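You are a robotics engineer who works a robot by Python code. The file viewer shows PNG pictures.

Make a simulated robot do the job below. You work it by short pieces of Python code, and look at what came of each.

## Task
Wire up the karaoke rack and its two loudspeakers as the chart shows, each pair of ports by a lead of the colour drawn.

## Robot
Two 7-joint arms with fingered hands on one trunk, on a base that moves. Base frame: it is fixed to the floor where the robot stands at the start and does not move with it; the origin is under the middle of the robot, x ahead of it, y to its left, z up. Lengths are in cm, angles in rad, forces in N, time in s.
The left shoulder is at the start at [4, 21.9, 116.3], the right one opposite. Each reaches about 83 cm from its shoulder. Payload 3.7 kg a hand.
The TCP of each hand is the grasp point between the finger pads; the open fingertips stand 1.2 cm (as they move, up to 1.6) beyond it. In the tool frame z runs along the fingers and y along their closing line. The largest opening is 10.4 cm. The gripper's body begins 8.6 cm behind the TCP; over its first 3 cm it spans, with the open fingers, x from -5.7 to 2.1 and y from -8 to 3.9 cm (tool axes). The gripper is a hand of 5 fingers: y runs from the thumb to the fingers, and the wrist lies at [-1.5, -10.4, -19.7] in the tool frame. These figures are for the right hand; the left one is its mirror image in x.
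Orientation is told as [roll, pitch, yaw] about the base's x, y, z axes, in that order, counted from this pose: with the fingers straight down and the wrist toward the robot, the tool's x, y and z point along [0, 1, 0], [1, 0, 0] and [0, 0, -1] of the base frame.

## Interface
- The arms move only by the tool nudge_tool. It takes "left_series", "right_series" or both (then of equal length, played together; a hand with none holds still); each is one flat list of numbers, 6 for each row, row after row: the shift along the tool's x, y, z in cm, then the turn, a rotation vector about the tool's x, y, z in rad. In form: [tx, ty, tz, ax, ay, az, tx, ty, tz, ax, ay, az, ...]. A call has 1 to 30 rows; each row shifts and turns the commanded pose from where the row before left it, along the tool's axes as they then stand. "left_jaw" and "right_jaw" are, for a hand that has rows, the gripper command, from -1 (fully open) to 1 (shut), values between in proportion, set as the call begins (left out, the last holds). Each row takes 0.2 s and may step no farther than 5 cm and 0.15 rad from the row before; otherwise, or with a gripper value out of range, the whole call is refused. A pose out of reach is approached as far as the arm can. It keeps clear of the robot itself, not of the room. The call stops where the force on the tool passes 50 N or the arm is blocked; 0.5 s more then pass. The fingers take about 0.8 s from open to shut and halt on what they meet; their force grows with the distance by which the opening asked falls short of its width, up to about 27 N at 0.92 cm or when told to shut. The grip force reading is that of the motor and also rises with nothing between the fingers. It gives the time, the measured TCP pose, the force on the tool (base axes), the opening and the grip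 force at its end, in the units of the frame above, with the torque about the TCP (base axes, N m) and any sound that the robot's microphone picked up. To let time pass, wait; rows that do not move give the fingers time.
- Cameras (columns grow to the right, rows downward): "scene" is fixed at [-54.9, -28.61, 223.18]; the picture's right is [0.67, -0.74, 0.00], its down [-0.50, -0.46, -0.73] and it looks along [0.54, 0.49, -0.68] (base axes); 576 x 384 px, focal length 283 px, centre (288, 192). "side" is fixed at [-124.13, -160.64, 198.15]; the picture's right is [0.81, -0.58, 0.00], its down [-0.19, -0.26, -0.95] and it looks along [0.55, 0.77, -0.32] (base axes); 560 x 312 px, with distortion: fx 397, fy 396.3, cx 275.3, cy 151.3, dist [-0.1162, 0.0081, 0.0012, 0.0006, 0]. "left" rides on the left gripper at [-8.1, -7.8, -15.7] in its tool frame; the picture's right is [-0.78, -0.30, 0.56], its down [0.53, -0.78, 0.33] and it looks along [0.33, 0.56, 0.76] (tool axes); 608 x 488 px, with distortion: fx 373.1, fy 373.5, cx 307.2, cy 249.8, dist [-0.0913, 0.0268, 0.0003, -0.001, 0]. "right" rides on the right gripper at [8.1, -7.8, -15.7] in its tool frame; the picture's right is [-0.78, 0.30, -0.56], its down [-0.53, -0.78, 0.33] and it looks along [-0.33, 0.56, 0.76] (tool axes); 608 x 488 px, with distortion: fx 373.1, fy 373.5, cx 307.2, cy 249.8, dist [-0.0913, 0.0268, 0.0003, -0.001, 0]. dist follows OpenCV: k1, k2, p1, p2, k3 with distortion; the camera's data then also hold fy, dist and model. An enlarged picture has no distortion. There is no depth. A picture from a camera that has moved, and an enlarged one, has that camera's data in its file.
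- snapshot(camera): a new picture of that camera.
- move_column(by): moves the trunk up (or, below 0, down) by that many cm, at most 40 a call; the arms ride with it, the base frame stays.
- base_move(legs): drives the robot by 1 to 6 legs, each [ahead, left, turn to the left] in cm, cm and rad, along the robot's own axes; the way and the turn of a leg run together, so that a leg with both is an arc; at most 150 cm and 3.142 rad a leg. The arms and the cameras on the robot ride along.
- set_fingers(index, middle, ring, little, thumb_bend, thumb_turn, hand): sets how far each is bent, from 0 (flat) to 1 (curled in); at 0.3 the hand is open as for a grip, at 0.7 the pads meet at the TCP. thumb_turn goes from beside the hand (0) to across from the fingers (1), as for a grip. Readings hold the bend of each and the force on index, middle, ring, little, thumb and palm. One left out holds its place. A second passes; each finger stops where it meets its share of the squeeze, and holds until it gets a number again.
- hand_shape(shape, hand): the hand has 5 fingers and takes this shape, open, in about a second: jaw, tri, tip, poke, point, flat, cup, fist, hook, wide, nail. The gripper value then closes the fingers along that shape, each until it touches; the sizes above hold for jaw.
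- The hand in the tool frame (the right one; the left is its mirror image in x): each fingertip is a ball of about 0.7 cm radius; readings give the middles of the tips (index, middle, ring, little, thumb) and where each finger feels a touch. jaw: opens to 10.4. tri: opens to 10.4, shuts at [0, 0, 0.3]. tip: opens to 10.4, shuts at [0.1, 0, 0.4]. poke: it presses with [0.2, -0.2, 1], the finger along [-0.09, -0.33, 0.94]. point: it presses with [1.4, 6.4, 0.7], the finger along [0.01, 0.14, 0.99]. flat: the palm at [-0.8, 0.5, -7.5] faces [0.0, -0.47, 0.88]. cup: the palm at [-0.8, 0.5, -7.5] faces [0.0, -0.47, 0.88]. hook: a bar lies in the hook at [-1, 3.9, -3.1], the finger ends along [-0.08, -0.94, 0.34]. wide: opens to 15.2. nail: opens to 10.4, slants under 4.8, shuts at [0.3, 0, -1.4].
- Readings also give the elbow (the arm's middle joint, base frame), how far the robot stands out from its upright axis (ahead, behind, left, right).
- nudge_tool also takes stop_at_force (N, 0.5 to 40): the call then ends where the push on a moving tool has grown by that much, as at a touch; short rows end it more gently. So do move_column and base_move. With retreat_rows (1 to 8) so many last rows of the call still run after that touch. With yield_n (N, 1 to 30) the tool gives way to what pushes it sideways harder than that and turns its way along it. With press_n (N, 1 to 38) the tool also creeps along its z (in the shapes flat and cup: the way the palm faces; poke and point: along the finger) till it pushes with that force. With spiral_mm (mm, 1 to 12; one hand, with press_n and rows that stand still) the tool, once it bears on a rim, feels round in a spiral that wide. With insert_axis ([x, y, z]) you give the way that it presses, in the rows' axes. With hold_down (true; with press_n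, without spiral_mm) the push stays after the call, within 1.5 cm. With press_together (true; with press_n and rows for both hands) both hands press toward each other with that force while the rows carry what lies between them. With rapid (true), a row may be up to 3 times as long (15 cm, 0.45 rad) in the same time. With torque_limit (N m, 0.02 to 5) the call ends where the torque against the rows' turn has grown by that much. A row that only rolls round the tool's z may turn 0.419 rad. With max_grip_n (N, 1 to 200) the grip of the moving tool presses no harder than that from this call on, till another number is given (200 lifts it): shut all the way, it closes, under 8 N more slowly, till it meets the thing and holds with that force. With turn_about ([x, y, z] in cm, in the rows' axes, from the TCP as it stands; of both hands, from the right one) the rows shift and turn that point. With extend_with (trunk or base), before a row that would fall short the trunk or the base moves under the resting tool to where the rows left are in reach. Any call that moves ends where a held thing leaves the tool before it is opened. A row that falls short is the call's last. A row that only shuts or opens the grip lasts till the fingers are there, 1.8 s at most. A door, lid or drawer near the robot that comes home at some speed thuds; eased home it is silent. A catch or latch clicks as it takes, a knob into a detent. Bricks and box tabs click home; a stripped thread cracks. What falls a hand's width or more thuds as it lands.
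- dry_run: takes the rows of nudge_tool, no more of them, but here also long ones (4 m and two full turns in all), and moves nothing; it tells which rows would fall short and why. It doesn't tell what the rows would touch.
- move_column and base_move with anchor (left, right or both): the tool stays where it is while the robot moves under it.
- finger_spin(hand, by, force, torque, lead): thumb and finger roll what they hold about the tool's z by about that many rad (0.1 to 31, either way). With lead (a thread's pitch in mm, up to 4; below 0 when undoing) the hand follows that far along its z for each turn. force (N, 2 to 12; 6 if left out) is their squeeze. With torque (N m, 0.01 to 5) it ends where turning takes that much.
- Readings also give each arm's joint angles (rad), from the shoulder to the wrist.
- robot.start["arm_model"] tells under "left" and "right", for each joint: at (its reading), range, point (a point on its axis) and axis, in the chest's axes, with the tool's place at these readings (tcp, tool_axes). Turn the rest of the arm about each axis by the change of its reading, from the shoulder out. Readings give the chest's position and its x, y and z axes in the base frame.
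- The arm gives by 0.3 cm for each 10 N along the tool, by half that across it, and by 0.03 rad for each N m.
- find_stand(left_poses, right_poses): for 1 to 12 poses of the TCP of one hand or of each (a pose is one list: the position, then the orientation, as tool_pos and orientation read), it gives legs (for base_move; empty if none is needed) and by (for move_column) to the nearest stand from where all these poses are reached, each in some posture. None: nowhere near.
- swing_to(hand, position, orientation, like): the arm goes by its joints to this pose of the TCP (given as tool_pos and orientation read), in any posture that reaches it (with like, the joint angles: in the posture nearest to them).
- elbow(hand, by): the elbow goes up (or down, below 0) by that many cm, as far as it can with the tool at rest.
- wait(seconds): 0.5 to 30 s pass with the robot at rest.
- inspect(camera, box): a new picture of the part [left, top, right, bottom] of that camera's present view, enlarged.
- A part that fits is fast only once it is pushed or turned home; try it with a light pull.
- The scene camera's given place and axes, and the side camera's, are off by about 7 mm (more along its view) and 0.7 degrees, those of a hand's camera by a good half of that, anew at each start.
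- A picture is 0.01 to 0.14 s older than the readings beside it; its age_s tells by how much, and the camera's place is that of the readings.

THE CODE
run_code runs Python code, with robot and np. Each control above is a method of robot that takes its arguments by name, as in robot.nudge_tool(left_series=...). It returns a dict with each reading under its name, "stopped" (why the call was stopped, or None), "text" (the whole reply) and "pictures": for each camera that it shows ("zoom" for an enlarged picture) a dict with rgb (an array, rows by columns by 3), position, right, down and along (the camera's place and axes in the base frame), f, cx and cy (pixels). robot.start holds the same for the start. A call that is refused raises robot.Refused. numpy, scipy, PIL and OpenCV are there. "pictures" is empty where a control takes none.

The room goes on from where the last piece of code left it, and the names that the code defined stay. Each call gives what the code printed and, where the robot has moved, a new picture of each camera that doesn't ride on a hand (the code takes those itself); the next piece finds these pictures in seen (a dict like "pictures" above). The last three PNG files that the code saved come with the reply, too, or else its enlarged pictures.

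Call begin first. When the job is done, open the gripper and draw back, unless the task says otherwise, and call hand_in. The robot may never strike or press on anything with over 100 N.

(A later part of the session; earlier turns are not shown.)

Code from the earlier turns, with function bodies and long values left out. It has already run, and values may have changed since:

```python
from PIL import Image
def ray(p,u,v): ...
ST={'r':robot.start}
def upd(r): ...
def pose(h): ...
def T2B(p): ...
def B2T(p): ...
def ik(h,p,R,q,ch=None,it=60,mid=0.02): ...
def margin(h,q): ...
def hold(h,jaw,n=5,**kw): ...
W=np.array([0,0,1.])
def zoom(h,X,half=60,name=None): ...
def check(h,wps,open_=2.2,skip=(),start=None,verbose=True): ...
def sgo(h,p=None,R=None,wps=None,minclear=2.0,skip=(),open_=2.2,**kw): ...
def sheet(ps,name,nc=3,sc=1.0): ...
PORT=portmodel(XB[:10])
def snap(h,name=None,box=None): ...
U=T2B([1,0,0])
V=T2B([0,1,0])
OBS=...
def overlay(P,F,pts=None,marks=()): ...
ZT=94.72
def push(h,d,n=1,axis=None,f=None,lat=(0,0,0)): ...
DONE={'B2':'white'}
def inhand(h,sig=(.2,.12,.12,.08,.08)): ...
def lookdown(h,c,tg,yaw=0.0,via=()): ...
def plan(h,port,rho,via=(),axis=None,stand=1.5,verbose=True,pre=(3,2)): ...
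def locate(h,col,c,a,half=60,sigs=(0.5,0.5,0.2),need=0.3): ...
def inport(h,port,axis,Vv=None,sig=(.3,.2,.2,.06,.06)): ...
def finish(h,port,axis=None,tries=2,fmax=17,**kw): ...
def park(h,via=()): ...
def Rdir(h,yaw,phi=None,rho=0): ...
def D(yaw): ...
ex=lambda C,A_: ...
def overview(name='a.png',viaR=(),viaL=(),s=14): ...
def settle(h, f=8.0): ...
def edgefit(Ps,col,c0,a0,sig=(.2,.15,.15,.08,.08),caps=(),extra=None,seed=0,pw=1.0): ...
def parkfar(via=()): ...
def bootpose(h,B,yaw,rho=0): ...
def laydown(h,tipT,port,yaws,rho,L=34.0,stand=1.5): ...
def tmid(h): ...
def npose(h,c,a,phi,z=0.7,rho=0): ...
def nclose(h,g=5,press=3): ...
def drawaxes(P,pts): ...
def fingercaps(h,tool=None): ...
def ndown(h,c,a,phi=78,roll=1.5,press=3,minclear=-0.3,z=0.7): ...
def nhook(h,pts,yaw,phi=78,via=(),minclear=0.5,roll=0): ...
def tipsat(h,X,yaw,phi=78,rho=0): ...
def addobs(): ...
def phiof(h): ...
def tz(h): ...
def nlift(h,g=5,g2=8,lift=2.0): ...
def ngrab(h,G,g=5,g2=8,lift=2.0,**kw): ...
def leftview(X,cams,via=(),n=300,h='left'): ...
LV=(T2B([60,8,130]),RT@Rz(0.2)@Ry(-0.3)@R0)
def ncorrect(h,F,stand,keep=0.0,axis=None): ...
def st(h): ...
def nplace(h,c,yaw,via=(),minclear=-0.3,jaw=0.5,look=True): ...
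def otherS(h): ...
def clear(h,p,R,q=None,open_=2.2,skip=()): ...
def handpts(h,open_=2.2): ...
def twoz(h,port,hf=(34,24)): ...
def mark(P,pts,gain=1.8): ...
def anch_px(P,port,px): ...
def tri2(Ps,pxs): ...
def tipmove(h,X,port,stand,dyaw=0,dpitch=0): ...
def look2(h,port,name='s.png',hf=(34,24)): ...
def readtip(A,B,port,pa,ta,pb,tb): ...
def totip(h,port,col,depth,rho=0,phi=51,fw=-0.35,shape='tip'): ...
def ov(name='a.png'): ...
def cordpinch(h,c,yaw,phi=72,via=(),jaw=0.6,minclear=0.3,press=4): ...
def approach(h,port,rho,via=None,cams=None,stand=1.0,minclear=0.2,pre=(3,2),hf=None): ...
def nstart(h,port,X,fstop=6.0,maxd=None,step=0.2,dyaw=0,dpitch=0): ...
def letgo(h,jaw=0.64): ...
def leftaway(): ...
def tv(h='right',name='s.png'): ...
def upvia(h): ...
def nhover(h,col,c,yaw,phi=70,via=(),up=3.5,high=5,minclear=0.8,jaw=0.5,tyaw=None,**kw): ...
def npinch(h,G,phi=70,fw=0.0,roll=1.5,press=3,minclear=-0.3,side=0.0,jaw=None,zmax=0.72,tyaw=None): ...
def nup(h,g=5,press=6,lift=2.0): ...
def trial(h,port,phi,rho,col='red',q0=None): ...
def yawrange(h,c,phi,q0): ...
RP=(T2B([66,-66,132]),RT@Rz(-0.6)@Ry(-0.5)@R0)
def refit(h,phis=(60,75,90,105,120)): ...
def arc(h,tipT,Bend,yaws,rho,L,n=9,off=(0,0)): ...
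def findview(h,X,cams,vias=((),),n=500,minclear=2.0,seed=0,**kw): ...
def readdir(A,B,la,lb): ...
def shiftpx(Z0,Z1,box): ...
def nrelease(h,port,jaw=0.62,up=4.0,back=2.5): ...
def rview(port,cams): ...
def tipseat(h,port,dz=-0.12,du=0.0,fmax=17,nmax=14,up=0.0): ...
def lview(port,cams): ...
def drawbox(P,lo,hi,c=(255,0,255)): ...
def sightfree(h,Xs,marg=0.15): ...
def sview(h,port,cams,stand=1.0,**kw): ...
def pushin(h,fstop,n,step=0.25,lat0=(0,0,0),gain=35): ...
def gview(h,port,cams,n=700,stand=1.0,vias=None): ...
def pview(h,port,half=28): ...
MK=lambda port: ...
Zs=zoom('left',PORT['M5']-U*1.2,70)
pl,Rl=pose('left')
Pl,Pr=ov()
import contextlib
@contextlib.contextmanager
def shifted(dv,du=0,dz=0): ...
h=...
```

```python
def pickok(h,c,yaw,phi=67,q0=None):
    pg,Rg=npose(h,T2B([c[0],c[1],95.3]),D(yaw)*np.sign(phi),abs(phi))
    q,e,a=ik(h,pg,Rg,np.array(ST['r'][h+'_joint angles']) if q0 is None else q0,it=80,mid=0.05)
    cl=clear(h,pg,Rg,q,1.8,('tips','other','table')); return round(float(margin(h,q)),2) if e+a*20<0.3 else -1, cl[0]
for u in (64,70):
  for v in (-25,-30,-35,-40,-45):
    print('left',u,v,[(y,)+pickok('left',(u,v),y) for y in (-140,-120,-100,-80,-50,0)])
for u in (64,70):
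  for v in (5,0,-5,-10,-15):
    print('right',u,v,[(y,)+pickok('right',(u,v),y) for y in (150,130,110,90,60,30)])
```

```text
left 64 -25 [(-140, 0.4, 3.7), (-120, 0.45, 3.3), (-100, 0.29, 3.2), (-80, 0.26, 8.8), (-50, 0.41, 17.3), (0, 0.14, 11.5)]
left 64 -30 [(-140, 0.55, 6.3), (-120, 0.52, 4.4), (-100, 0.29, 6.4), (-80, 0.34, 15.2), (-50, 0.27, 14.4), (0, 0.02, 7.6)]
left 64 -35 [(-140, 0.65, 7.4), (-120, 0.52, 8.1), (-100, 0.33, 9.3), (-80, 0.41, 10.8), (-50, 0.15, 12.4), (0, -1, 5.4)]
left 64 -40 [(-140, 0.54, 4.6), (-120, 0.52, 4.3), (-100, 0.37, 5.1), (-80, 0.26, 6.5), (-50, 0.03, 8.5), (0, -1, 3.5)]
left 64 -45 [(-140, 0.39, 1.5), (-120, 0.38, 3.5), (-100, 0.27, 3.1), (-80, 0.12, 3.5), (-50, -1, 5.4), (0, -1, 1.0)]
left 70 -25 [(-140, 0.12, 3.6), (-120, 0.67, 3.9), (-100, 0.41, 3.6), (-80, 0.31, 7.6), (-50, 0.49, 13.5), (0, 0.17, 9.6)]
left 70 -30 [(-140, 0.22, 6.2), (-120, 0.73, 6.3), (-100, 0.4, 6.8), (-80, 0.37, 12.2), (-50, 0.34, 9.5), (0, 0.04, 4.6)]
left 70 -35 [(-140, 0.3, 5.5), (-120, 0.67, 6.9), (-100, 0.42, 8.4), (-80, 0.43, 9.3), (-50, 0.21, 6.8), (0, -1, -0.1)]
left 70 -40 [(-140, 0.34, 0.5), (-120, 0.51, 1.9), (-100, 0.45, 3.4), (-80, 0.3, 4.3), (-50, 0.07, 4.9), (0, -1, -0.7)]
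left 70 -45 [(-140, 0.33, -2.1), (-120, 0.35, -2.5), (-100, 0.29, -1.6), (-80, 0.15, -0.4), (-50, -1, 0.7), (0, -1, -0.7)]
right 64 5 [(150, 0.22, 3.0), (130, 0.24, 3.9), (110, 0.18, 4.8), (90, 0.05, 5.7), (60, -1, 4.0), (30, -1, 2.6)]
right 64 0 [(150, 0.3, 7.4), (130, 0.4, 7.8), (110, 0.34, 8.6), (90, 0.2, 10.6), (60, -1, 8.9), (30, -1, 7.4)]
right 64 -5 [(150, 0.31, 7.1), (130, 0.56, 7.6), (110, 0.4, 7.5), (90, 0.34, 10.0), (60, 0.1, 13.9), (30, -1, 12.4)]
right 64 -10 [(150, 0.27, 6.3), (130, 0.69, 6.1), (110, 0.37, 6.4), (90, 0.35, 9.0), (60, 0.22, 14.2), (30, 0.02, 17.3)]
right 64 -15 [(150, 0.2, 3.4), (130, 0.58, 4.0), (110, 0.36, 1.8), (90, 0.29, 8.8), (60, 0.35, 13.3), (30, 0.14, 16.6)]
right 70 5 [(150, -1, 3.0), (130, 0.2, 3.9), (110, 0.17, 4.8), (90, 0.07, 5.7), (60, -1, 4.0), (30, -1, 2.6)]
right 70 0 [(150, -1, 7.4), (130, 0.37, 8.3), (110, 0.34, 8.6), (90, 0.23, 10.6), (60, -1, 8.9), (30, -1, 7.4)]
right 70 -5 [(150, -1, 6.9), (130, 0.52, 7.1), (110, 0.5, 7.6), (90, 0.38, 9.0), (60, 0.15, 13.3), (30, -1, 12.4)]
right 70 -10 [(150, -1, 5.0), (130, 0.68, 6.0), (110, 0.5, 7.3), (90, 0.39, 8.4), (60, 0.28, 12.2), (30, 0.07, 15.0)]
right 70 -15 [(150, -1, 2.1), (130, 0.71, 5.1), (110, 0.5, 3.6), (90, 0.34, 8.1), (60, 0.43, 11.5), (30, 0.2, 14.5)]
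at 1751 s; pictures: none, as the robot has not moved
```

```python
DONE['M3']='white'; addobs(); print([(rho,)+trial('right','M4',67,rho)[:3] for rho in (-15,-10,-5,0)]); DONE.pop('M3'); print([k for k in OBS])
for k in list(OBS):
    if 'M3' in k: OBS.pop(k)
parkfar()
h='right'
G=nhover(h,'white',(70.7,-14.3),122,phi=66,via=[(T2B([66,-25,115]),Rdir(h,60,np.radians(66)))],jaw=0.55)
print(B2T(G['c']),np.degrees(np.arctan2(*B2T(G['a'])[[1,0]])))
```

```text
[(-15, (-0.3, 'pM3', 'hand', 11), 0.19, np.float64(0.0)), (-10, (-0.1, 'pM3', 'hand', 11), 0.24, np.float64(0.0)), (-5, (0.2, 'pM3', 'hand', 11), 0.28, np.float64(0.0)), (0, (0.5, 'pM5', 'hand', 4), 0.32, np.float64(0.0))]
['table', 'rack', 'spkL', 'spkR', 'chair', 'chairarm', 'pB2', 'pB6', 'pB5', 'pB4', 'pB3', 'pSL', 'pB1', 'pM6', 'pM5', 'pM3']
white c [ 70.24 -14.38  95.32] yaw 123.5 pitch 3.1 r 0.600 L 2.610 [(0.5, 97)]
[ 70.24 -14.38  95.32] 123.51981137576614
at 1760 s; pictures: scene, side, 2229_zoom.png
```

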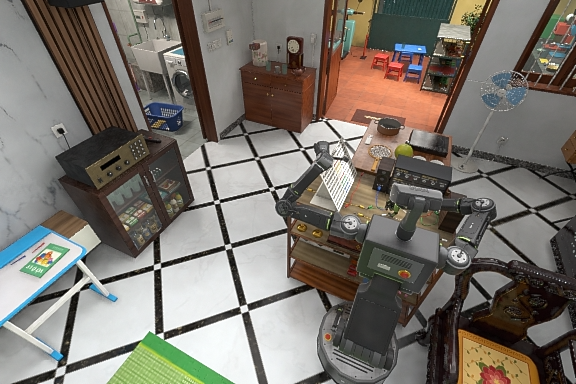

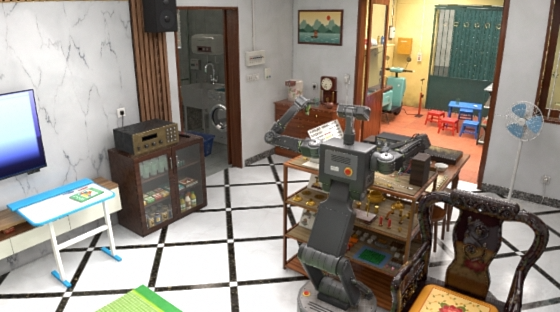

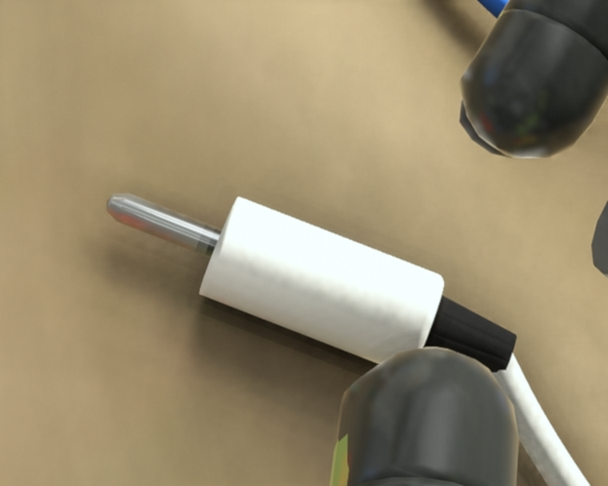

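```python
a,G2=npinch(h,G,phi=64,fw=-0.3); F=nup(h,g=16,press=6); sheet([ST['Zd'],overlay(F['Z'],F)],'s.png',nc=2)
```

```text
tips z-ZT [0.35 0.54] F [ 0.2 -1.   2.2] [0.0, 0.0, 0.0, 0.0, 3.2, 0.0] [None, None, None, None, [-0.16, -2.2, -0.64]]
  closed  [15.4, 0.0, 0.1, 0.0, 17.6, 0.0] 0.65 [0.41 0.55]
  held 5.7 5.5 ct [ 0.45 -0.18 -1.43] at [ 0.91 -0.03  0.41] [(0.47, 84)] tips [0.41, 0.87, -1.39] [0.36, -1.32, -1.58]
  phi 65.5 [0.03 0.08]
   5.7 5.5 [0.41, 0.87, -1.39] [0.36, -1.32, -1.58] F [-0.1 -0.3 -0.2] gf 6.6 w 0.63 [0.75, 1.0, 1.0, 1.0, 0.5, 1.0]
at 1769 s; pictures: scene, side, s.png
```

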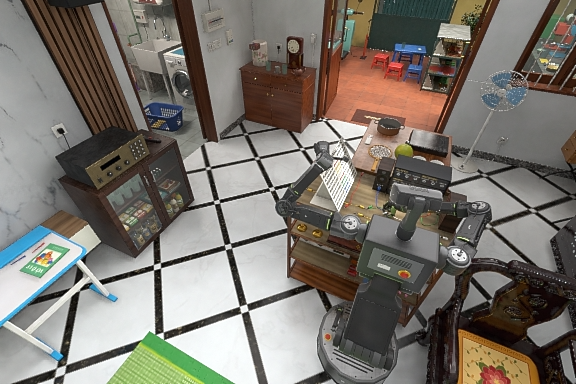

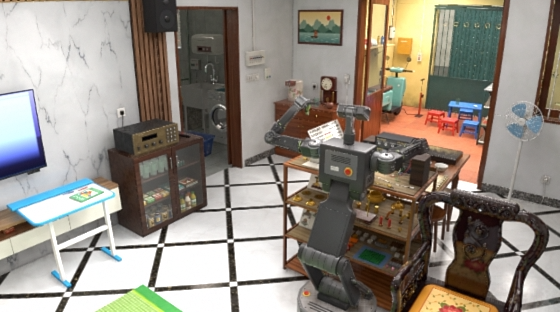

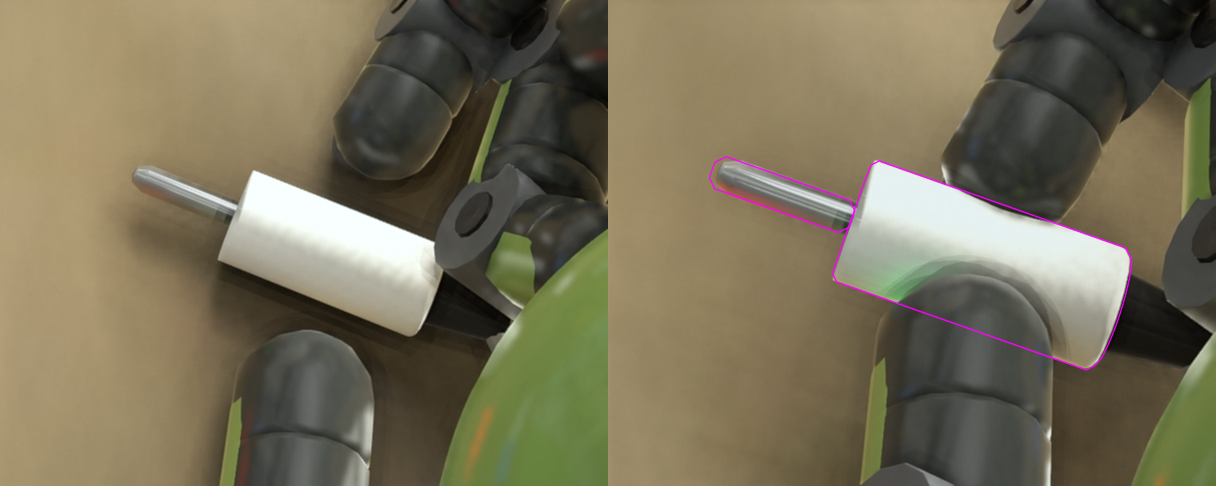

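```python
via=[bootpose(h,[69.5,-12,99.5],110),bootpose(h,[66.5,0,100],100)]
check(h,via,open_=1.3,skip=('tips',))
sgo(h,wps=via,minclear=1.0,skip=('tips',),open_=1.3,step=1.5,astep=0.07,quiet=True); upd(robot.wait(seconds=0.5)); st(h)
via=[bootpose(h,[68,-6,106],95),bootpose(h,[70,-16,111],65),bootpose(h,[73,-23,112],25)]
sgo(h,wps=via,minclear=1.0,skip=('tips',),open_=1.3,step=1.5,astep=0.07,quiet=True); upd(robot.wait(seconds=0.5)); st(h)
P=snap(h); F=inhand(h,sig=(.1,.04,.04,.04,.05)); print(phiof(h)); sheet([P,overlay(F['Z'],F)],'s.png',nc=2)
for rho in (0,5,10): plan(h,'M3',rho,via=[bootpose(h,[78,-25,112],0,rho)],stand=1.1)
```

```text
check right clear (4.2, 'table', 'hand', 9) margin 0.24 err 0.00 q [ 1.57 -0.16 -1.77  1.54 -2.32  1.09 -1.16]
   5.3 5.4 [0.41, 0.87, -1.39] [0.36, -1.32, -1.58] F [-0.3  0.4 -0.6] gf 7.8 w 0.63 [0.75, 1.0, 1.0, 1.0, 0.5, 1.0]
   5.2 5.0 [0.41, 0.87, -1.39] [0.36, -1.32, -1.58] F [-0.1  0.  -0.2] gf 7.0 w 0.63 [0.75, 1.0, 1.0, 1.0, 0.5, 1.0]
  held 5.2 5.0 ct [ 0.47 -0.21 -1.42] at [ 0.91 -0.04  0.42] [(0.42, 85)] tips [0.41, 0.87, -1.39] [0.36, -1.32, -1.58]
65.06204264749272
check right clear (0.7, 'rack', 'hand', 9) margin 0.14 err 0.00 q [ 1.67 -0.26 -1.95  0.58 -1.89  1.7  -0.56]
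check right clear (0.7, 'rack', 'hand', 9) margin 0.21 err 0.00 q [ 1.7  -0.19 -1.93  0.68 -1.83  1.66 -0.51]
check right clear (0.7, 'rack', 'hand', 9) margin 0.27 err 0.00 q [ 1.72 -0.13 -1.91  0.76 -1.79  1.62 -0.46]
at 1778 s; pictures: scene, side, s.png
```

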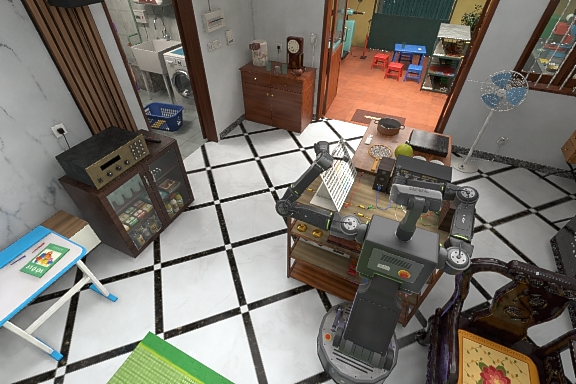

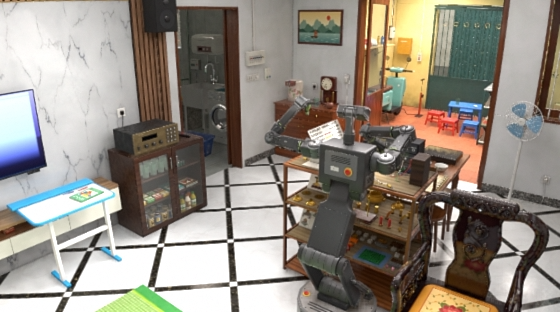

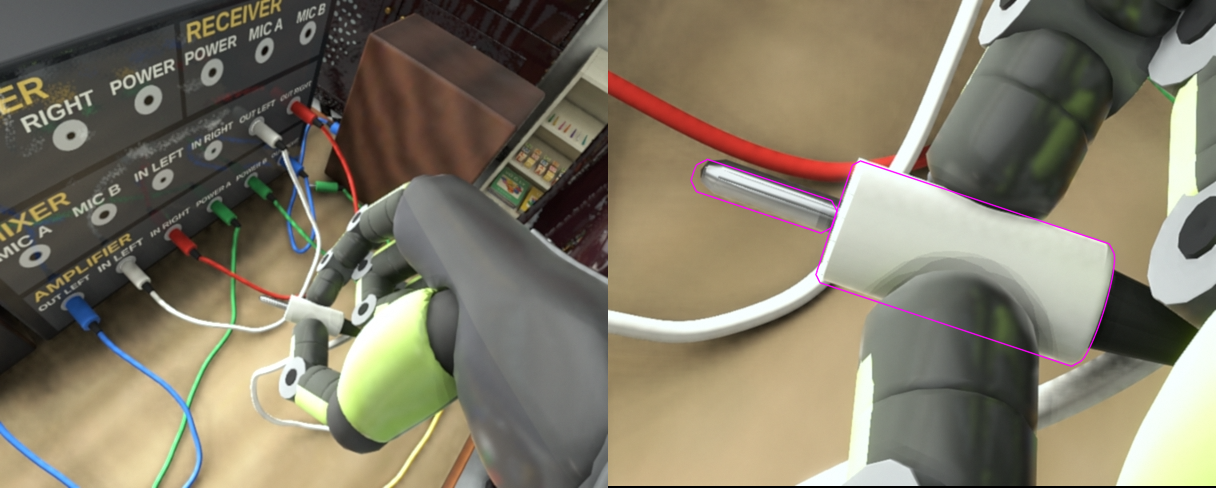

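```python
wps,c=plan(h,'M3',8,via=[bootpose(h,[78,-25,112],0,8)],stand=1.1)
sgo(h,wps=wps,minclear=0.2,skip=('tips',),open_=1.3,step=1.5,astep=0.07,quiet=True); upd(robot.wait(seconds=0.5)); st(h)
sgo('left',*LV,quiet=True)
ok=sview('left','M3',[[78,0,114],[74,0,112],[80,2,118],[72,2,114],[76,-2,110]],n=900)
A,B=look2(h,'M3',hf=(40,26))
```

```text
check right clear (0.7, 'rack', 'hand', 9) margin 0.24 err 0.00 q [ 1.71 -0.16 -1.92  0.73 -1.8   1.64 -0.48]
   5.2 5.0 [0.41, 0.87, -1.39] [0.36, -1.32, -1.58] F [-0.1 -0.  -0. ] gf 7.0 w 0.63 [0.75, 1.0, 1.0, 1.0, 0.5, 1.0]
  candidates 1
  cam [ 79.46   4.86 122.14] tcp [ 83.62  -9.15 110.  ]
None None
at 1788 s; pictures: scene, side, s.png
```

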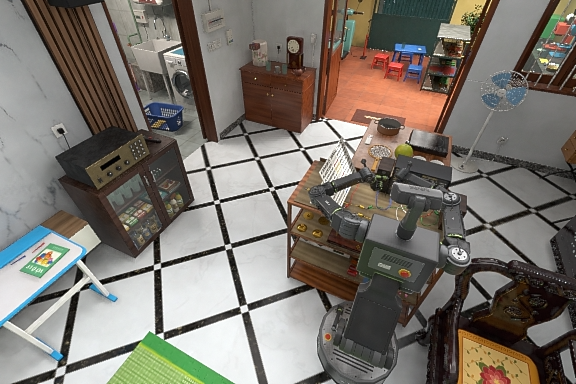

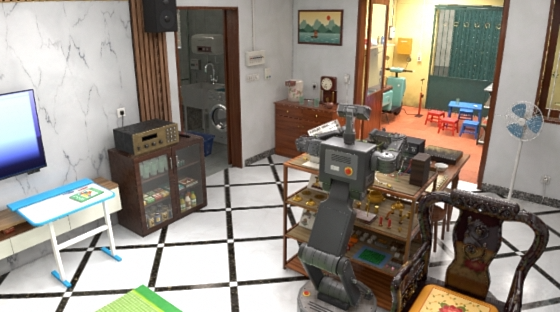

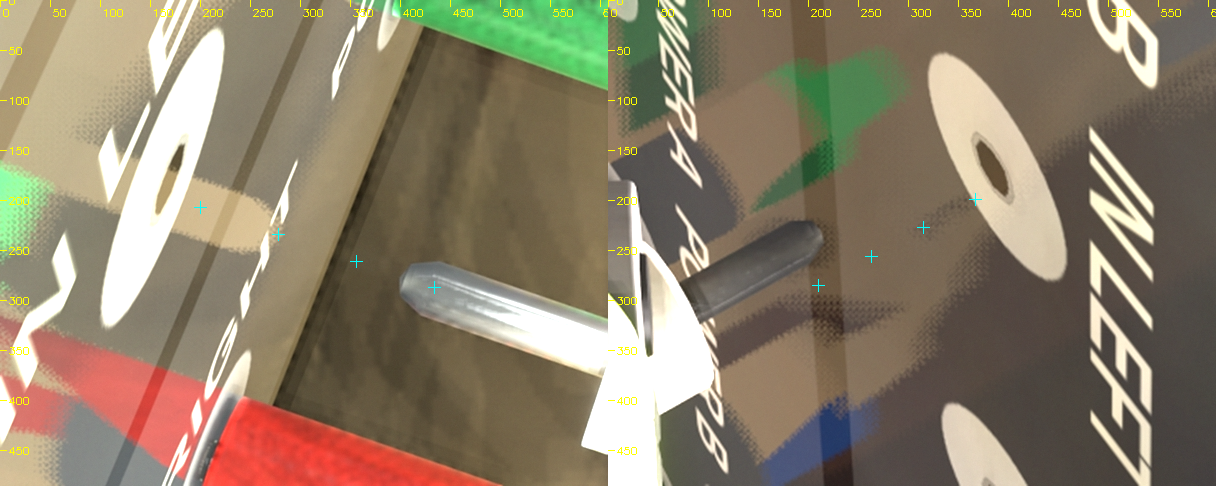

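```python
X=readtip(A,B,'M3',(170,179),(402,281),(384,168),(211,234)); y,pt=readdir(A,B,[(402,281),(600,347)],[(211,234),(88,300)])
r=tipmove(h,X,'M3',0.5,0,0); st(h); A,B=look2(h,'M3',hf=(40,26))
```

```text
tip-port [-1.53  0.08 -0.17] [0.011, 0.011] pinch->tip yaw 1.1 pitch -0.4
  dir yaw 0.6 pitch 0.8 (planes 43 deg apart)
   5.5 5.2 [0.35, 0.98, -1.44] [0.36, -1.17, -1.6] F [-0.1 -0.3 -0.2] gf 7.4 w 0.68 [0.75, 1.0, 1.0, 1.0, 0.5, 1.0]
None None
at 1790 s; pictures: scene, side, s.png
```

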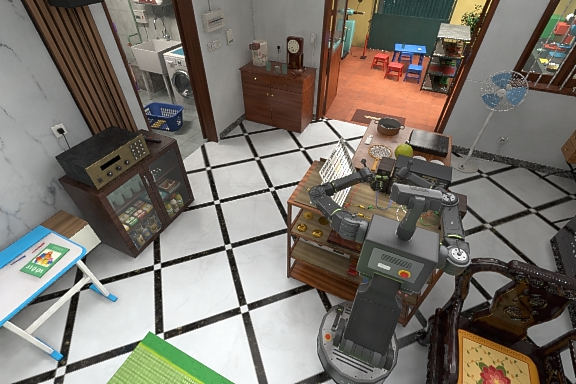

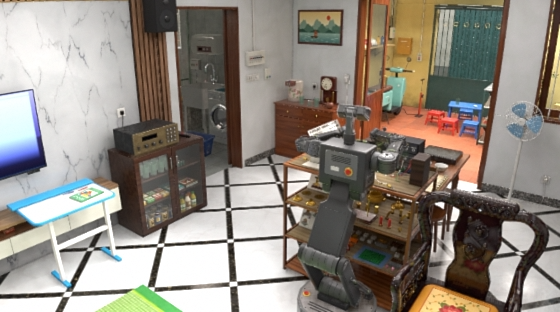

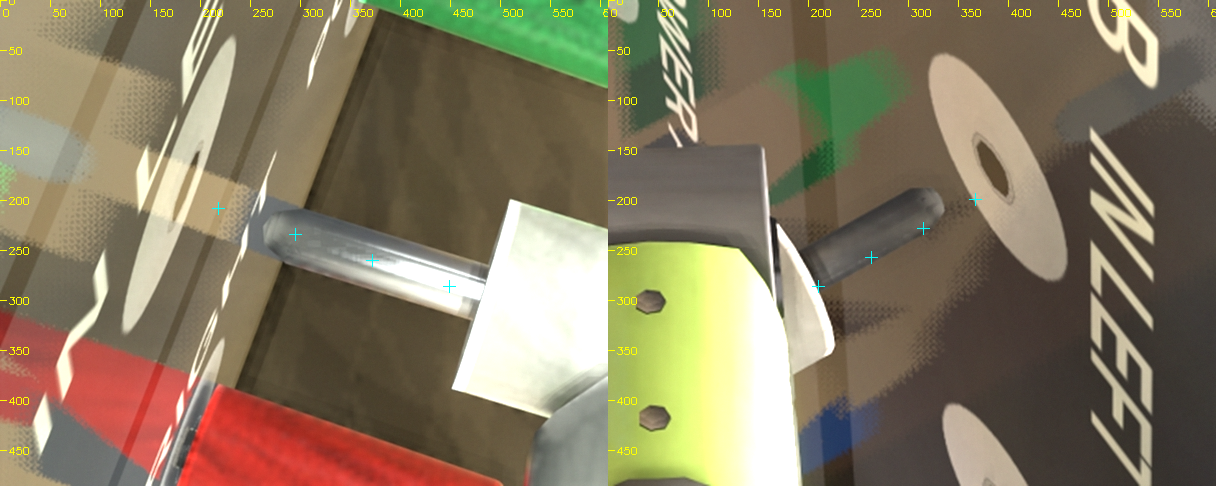

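```python
def trimin(h,X,port,fstop=5,n=4,step=0.2):
    e=PORT[port]-X; d0=e@U; e=e-U*d0; print('  trim',B2T(e),round(d0,2))
    r=push(h,max(d0-0.12,0.05),lat=e); return pushin(h,fstop,n,step=step)
X=readtip(A,B,'M3',(188,186),(266,227),(384,168),(333,202))
r=trimin(h,X,'M3'); A,B=look2(h,'M3',hf=(40,26))
```

```text
tip-port [-0.56  0.12  0.11] [0.01, 0.01] pinch->tip yaw 3.0 pitch -0.5
  trim [ 0.   -0.12 -0.11] 0.56
  push 0.44  uvz [ 88.33 -25.23 103.72] F [-0.1  0.4 -0.1] T [-0.01  0.04 -0.02] fing 5.6 5.3  
  push 0.20  uvz [ 88.51 -25.21 103.69] F [ 0.1 -0.1 -0.5] T [ 0.01 -0.03  0.02] fing 5.3 5.3  
  push 0.20  uvz [ 88.65 -25.17 103.61] F [-0.5  0.  -0.3] T [ 0.01 -0.01 -0.03] fing 5.6 5.5  
  push 0.20  uvz [ 88.89 -25.16 103.78] F [-2.2  0.4  0.4] T [ 0.01 -0.04  0.04] fing 8.3 8.5  
  push 0.20  uvz [ 88.94 -25.   103.84] F [-1.9  0.5  0.2] T [-0.   -0.04  0.01] fing 7.6 7.5  
   7.6 7.5 [0.33, 0.86, -1.3] [0.26, -1.26, -1.6] F [-1.9  0.5  0.2] gf 7.0 w 0.5 [0.75, 1.0, 1.0, 1.0, 0.5, 1.0]
None None
at 1796 s; pictures: scene, side, s.png
```

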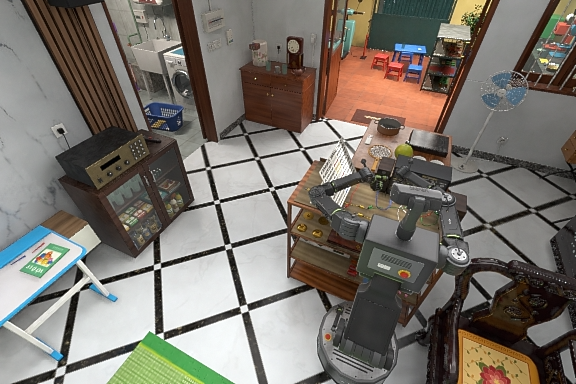

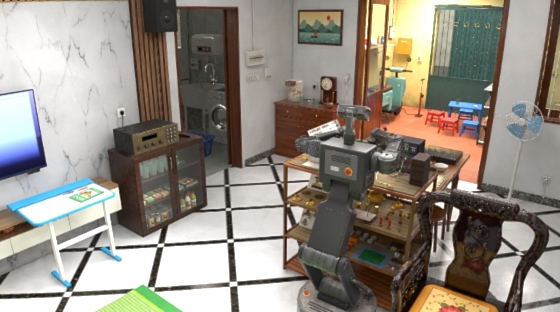

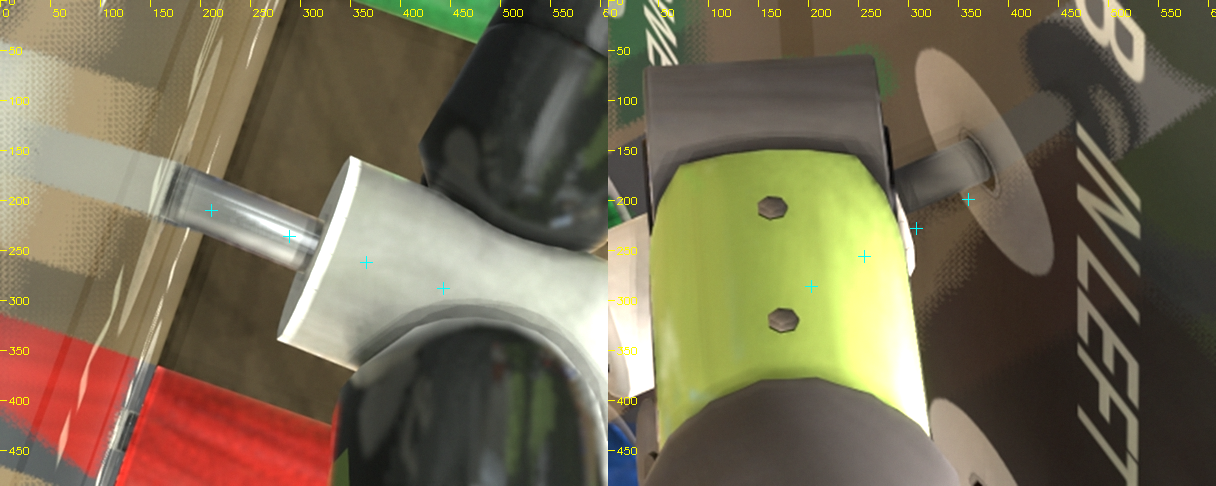

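```python
r=hold(h,1,n=3,max_grip_n=18); upd(robot.wait(seconds=0.5)); st(h)
r=pushin(h,14,8,step=0.22); A,B=look2(h,'M3',hf=(40,26))
```

```text
9.3 10.5 [0.33, 0.86, -1.3] [0.28, -1.34, -1.47] F [-1.6  1.4  0.8] gf 16.6 w 0.47 [0.75, 1.0, 1.0, 1.0, 0.5, 1.0]
  push 0.22  uvz [ 89.06 -25.02 103.72] F [-4.4  1.2  0.3] T [-0.06 -0.08  0.03] fing 15.1 16.3  
  push 0.22  uvz [ 89.3  -25.15 103.87] F [-5.8  0.7  1.1] T [ 0.   -0.05  0.  ] fing 16.2 16.9  
  push 0.22  uvz [ 89.53 -25.07 103.74] F [-8.5 -0.4  0.4] T [ 0.01 -0.09  0.04] fing 17.5 16.8  
  push 0.22  uvz [ 89.58 -25.1  103.73] F [-10.5  -1.3   0.8] T [ 0.03 -0.09  0.  ] fing 18.2 16.8  
  push 0.22  uvz [ 89.68 -25.11 103.85] F [-11.5  -0.5   0.9] T [ 0.01 -0.14 -0.04] fing 18.4 17.6  
  push 0.22  uvz [ 89.88 -25.12 103.78] F [-9.4 -0.7  1.6] T [ 0.01 -0.08  0.01] fing 17.3 16.6 ['heard: snap'] 
   17.3 16.6 [0.33, 0.86, -1.3] [0.15, -1.16, -1.59] F [-9.4 -0.7  1.6] gf 18.1 w 0.44 [0.75, 1.0, 1.0, 1.0, 0.5, 1.0]
None None
at 1803 s; pictures: scene, side, s.png
```

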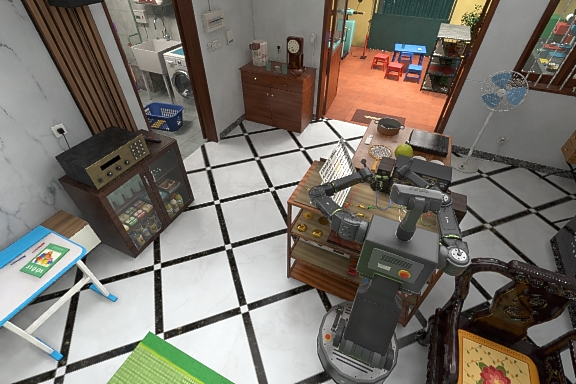

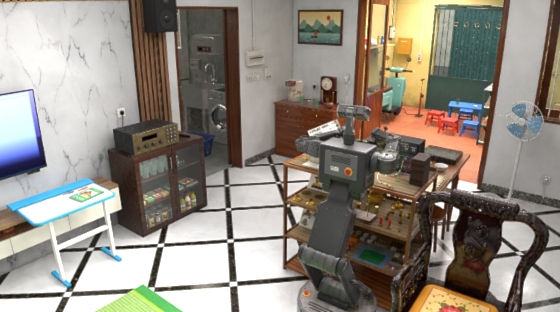

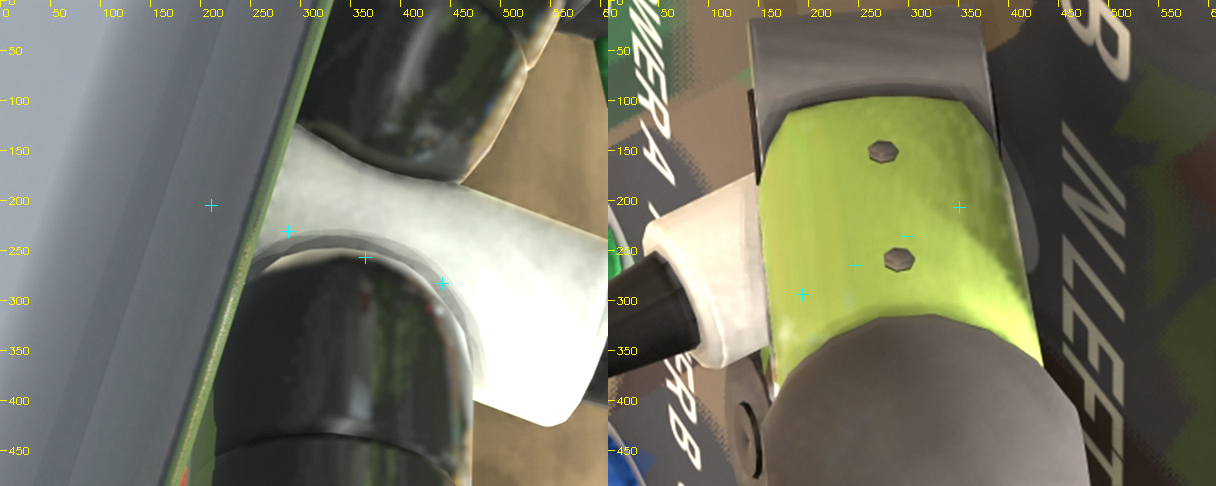

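```python
nrelease(h,'M3',jaw=0.68); print(DONE)
Zs=zoom('left',PORT['M3']-U*1.2,70)
pl,Rl=pose('left'); sgo('left',wps=[(pl+V*2+W*6-U*9,Rl)],quiet=True)
Pl,Pr=ov(); sheet([Zs,Pl,Pr],'s.png',nc=3)
```

```text
pull test 1.7 N 13.9
{'B2': 'white', 'SR': 'blue', 'B6': 'blue', 'B5': 'green', 'B4': 'green', 'B3': 'red', 'SL': 'blue', 'B1': 'blue', 'M6': 'red', 'M5': 'white', 'M3': 'white'}
at 1821 s; pictures: scene, side, a.png, s.png
```

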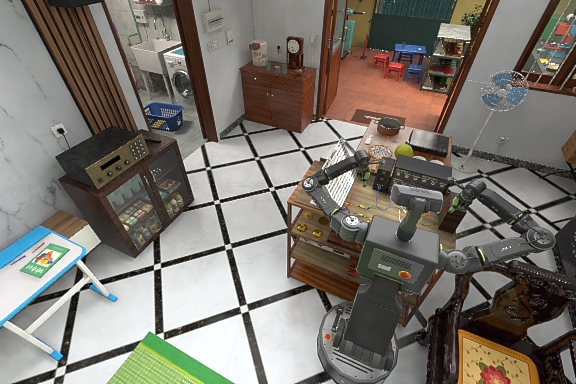

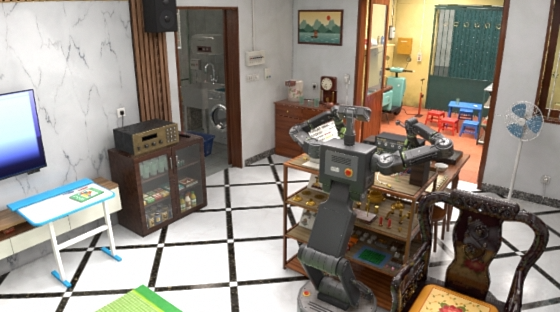

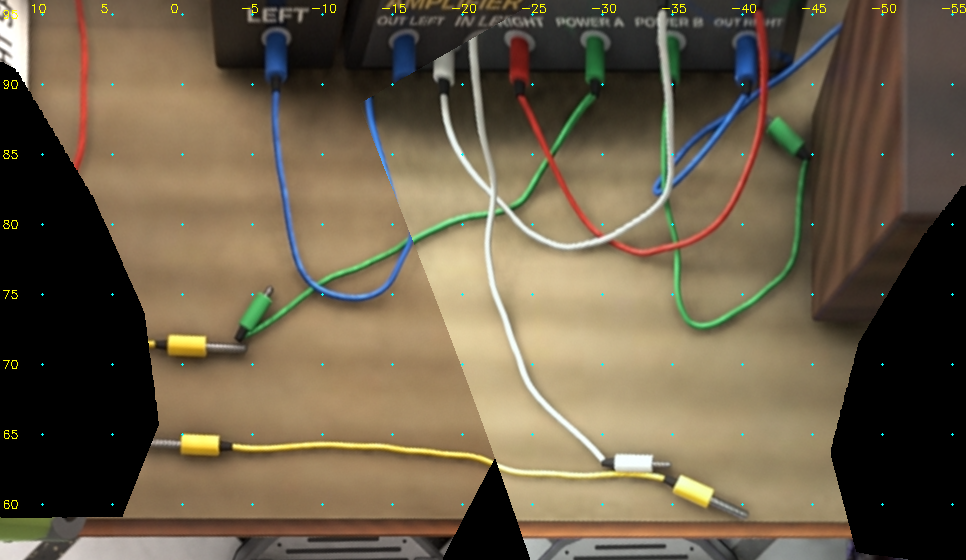

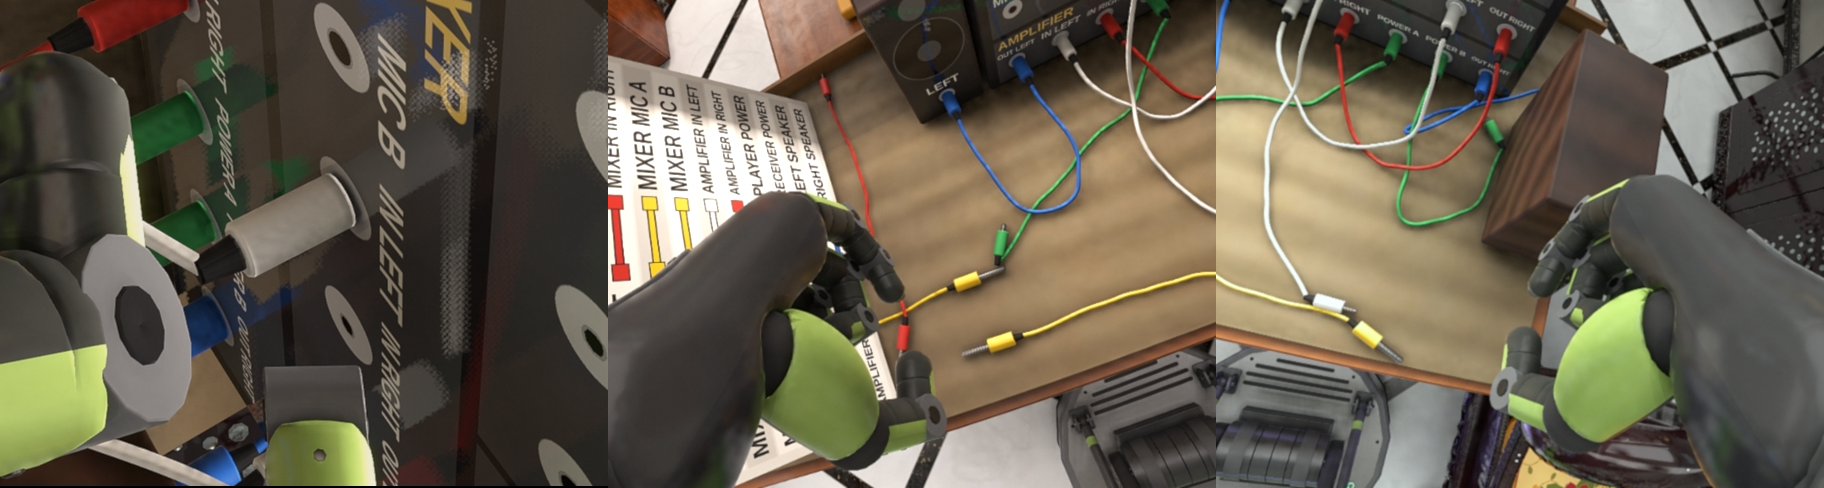

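```python
sgo('right',*RP,quiet=True)
P1=lookdown('left',[62,-4,120.],[72,9,95],0.3); Z1=zoom('left',T2B([69,9,95]),110)
sheet([P1,Z1],'s.png',nc=2)
```

```text
at 1826 s; pictures: scene, side, s.png
```

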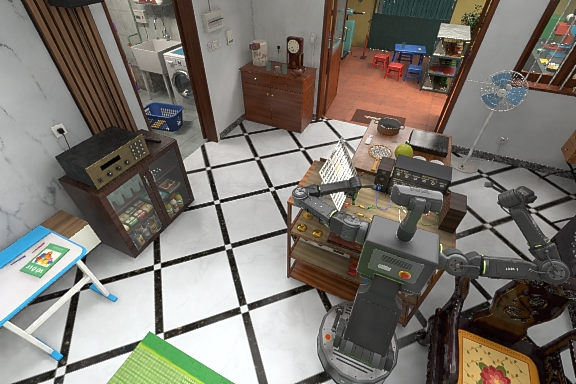

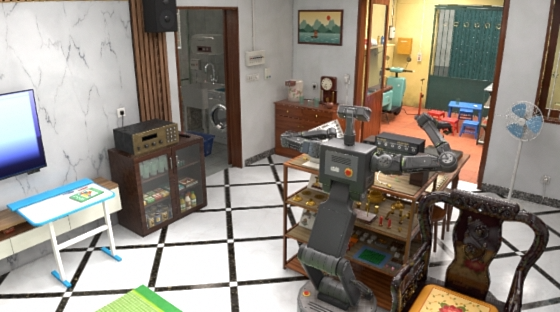

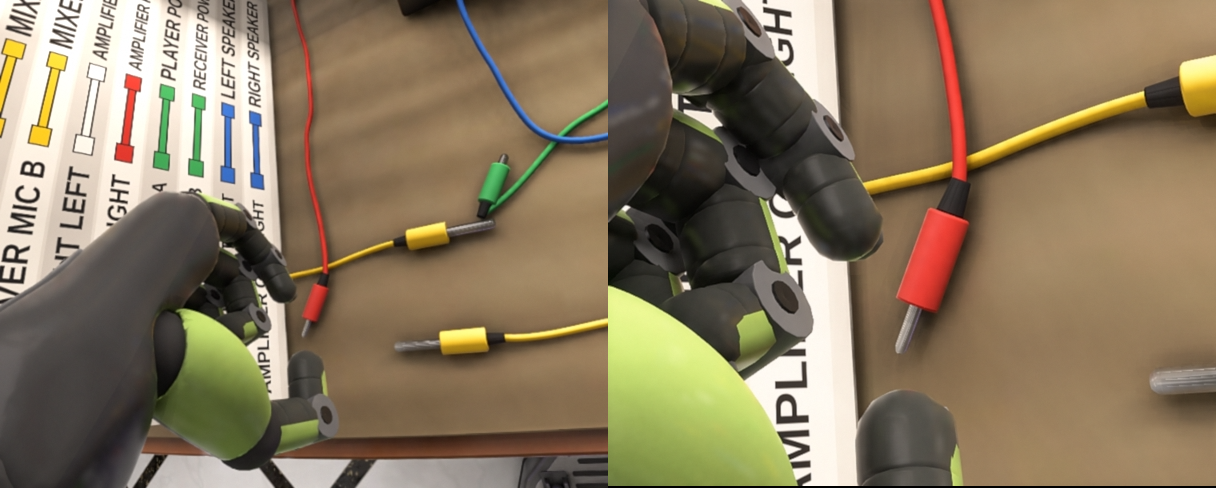

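```python
G=locate('left','red',T2B([67.6,7.3,95.3]),D(170),half=50); GR=G
c=B2T(G['c'])[:2]
for dv in (0,5,10):
  with shifted(dv):
    for phi in (64,72): print(dv,phi,[(y,)+pickok('right',c,y,phi) for y in (170,160,150,145,140,130)])
print([(y,)+pickok('left',c,y,-72) for y in (170,180,160,150)])
Image.fromarray(overlay(G['Z'],G)).save('s.png')
```

```text
red c [68.15  8.25 95.31] yaw 150.8 pitch -0.7 r 0.600 L 2.610 [(0.47, 100)]
0 64 [(170, -1, -0.5), (160, -1, -0.2), (150, -1, 0.1), (145, 0.05, 0.3), (140, 0.08, 0.6), (130, 0.11, 0.9)]
0 72 [(170, -1, -0.5), (160, -1, -0.3), (150, -1, 0.1), (145, 0.04, 0.3), (140, 0.05, 0.5), (130, 0.06, 0.9)]
5 64 [(170, -1, -0.5), (160, -1, -0.2), (150, -1, 0.1), (145, 0.17, 0.3), (140, 0.27, 0.6), (130, 0.29, 0.9)]
5 72 [(170, -1, -0.5), (160, -1, -0.3), (150, 0.11, 0.1), (145, 0.23, 0.3), (140, 0.24, 0.5), (130, 0.24, 0.9)]
10 64 [(170, -1, -0.5), (160, -1, -0.2), (150, 0.03, 0.1), (145, 0.21, 0.3), (140, 0.42, 0.6), (130, 0.45, 0.9)]
10 72 [(170, -1, -0.5), (160, -1, -0.3), (150, 0.17, 0.1), (145, 0.36, 0.3), (140, 0.4, 0.5), (130, 0.4, 0.9)]
[(170, 0.32, -0.6), (180, 0.28, -0.6), (160, 0.31, -1.0), (150, 0.28, -1.0)]
at 1826 s; pictures: s.png
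```

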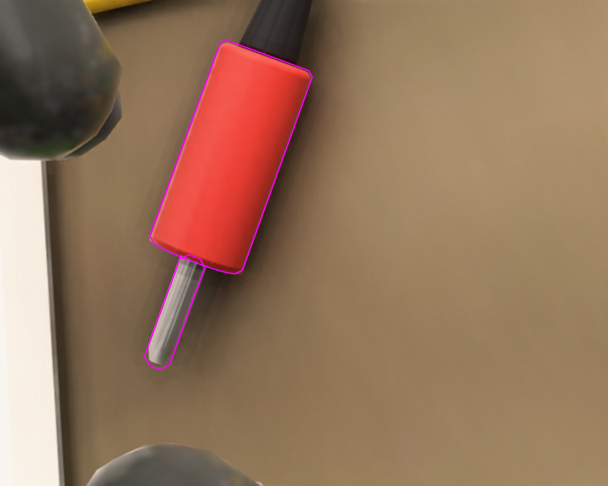

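```python
parkfar(via=[(T2B([60,2,124]),None)])
h='right'
for ty in (122,126,130):
    pg,Rg=npose(h,GR['c'],D(ty),64); aa=D(ty); ph=pg+W*3.5-aa*0.9-Rg[:,1]*0.33*3.5
    via=[(T2B([66,-25,115]),Rdir(h,60,np.radians(64))),(T2B([67,-8,110]),Rg),(ph+W*3,Rg),(ph,Rg),(pg,Rg)]
    c=check(h,via,open_=1.9,skip=('tips','table'))
print(B2T(pose('right')[0]))
for B_,y in (([70,5,115],110),([70,5,125],100),([70,4,135],100),([70,0,135],100),([70,0,135],70),([68,-10,135],80)):
    p,R=bootpose(h,B_,y); q,e,a=ik(h,p,R,c['end'][2],it=80,mid=0.05); print(B_,y,round(margin(h,q),2),round(e+20*a,2),clear(h,p,R,q,1.3,('tips',)))
```

```text
check right clear (1.2, 'chart', 'hand', 3) margin 0.11 err 0.00 q [ 1.4  -0.29 -1.73  1.08 -2.02  0.68 -1.94]
check right clear (1.1, 'chart', 'hand', 3) margin 0.11 err 0.00 q [ 1.39 -0.29 -1.72  1.05 -1.92  0.66 -2.1 ]
check right clear (0.9, 'chart', 'hand', 3) margin 0.11 err 0.00 q [ 1.38 -0.29 -1.7   1.   -1.82  0.65 -2.28]
[ 66.06 -65.7  132.06]
[70, 5, 115] 110 0.13 0.0 (12.3, 'chart', 'hand', 2)
[70, 5, 125] 100 0.05 0.0 (11.3, 'other arm', '', 0)
[70, 4, 135] 100 0.02 3.68 (13.0, 'other arm', '', 0)
[70, 0, 135] 100 0.15 0.0 (14.1, 'other arm', '', 0)
[70, 0, 135] 70 0.02 5.47 (10.9, 'other arm', '', 0)
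[68, -10, 135] 80 0.42 0.0 (17.5, 'other arm', '', 0)
at 1830 s; pictures: scene, side
```

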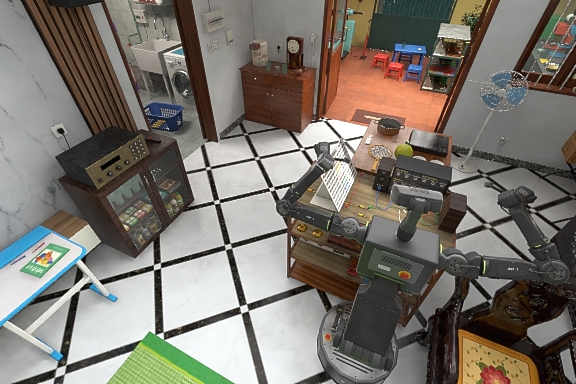

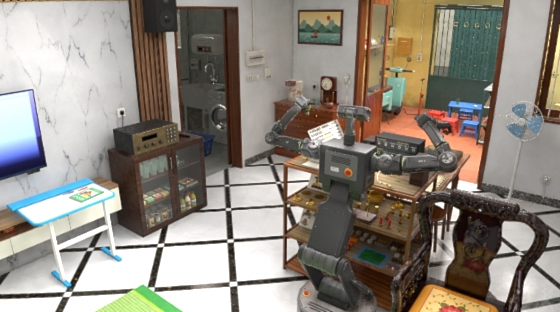

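```python
pg,Rg=npose(h,GR['c'],D(127),64)
G=nhover(h,'red',B2T(GR['c'])[:2],150.8,phi=64,via=[(T2B([66,-25,115]),Rdir(h,60,np.radians(64))),(T2B([67,-8,110]),Rg)],high=3,jaw=0.55,tyaw=127)
print(ST['r']['right_joint angles']); sheet([overlay(G['Z'],G),snap(h)],'s.png',nc=2)
```

```text
red c [68.05  8.37 95.29] yaw 151.4 pitch 0.3 r 0.600 L 2.610 [(0.44, 103)]
[1.429, -0.197, -1.621, 1.208, -1.95, 0.766, -2.084]
at 1838 s; pictures: scene, side, s.png
```

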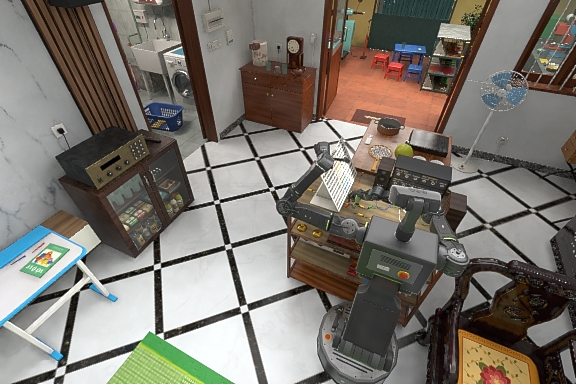

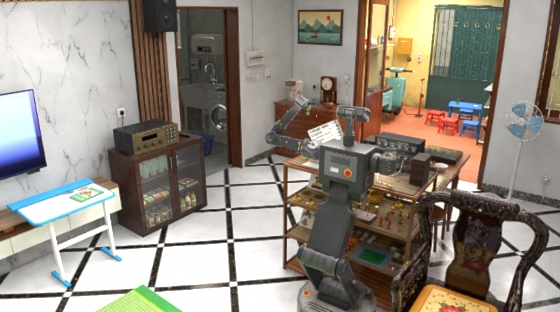

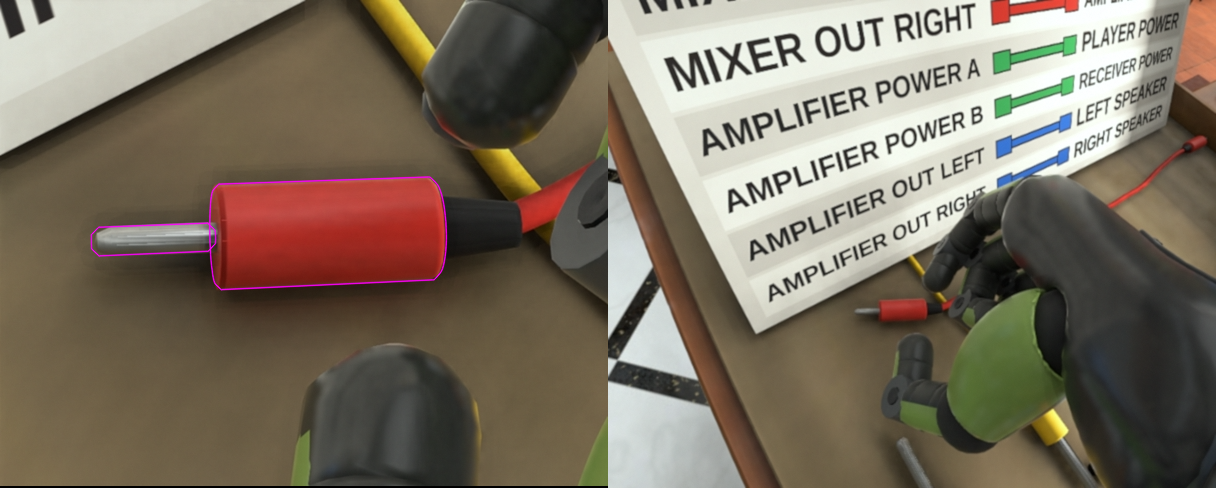

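```python
def onplane(P,px,z=ZT+0.25):
    o,d=ray(P,*px); t=(z-o[2])/d[2]; return B2T(o+d*t)
print([onplane(G['Z'],q) for q in ((380,10),(430,75),(520,180))])
r=hold(h,0.6,n=3,max_grip_n=200); upd(robot.wait(seconds=0.5))
pg,Rg=npose(h,G['c']+G['a']*(-0.1),D(127),64); tp=np.array(ST['r']['right_fingertips']); print(B2T(tp@Rg.T+pg))
a,G2=npinch(h,G,phi=64,fw=-0.1,tyaw=127); Image.fromarray(ST['Zd']['rgb']).save('s.png')
```

```text
[array([70.47, 10.62, 94.97]), array([70.49,  9.53, 94.97]), array([70.61,  7.78, 94.97])]
[[69.54  9.47 95.4 ]
 [69.25  6.25 97.82]
 [70.13  4.67 97.84]
 [70.79  3.6  98.09]
 [66.74  7.18 95.44]]
  tips z-ZT [0.5  0.57] F [-0.  -0.9  2.5] [0.0, 0.0, 0.0, 0.1, 1.8, 0.0] [None, None, None, None, [-0.19, -2.06, -0.82]]
at 1845 s; pictures: scene, side, s.png
```

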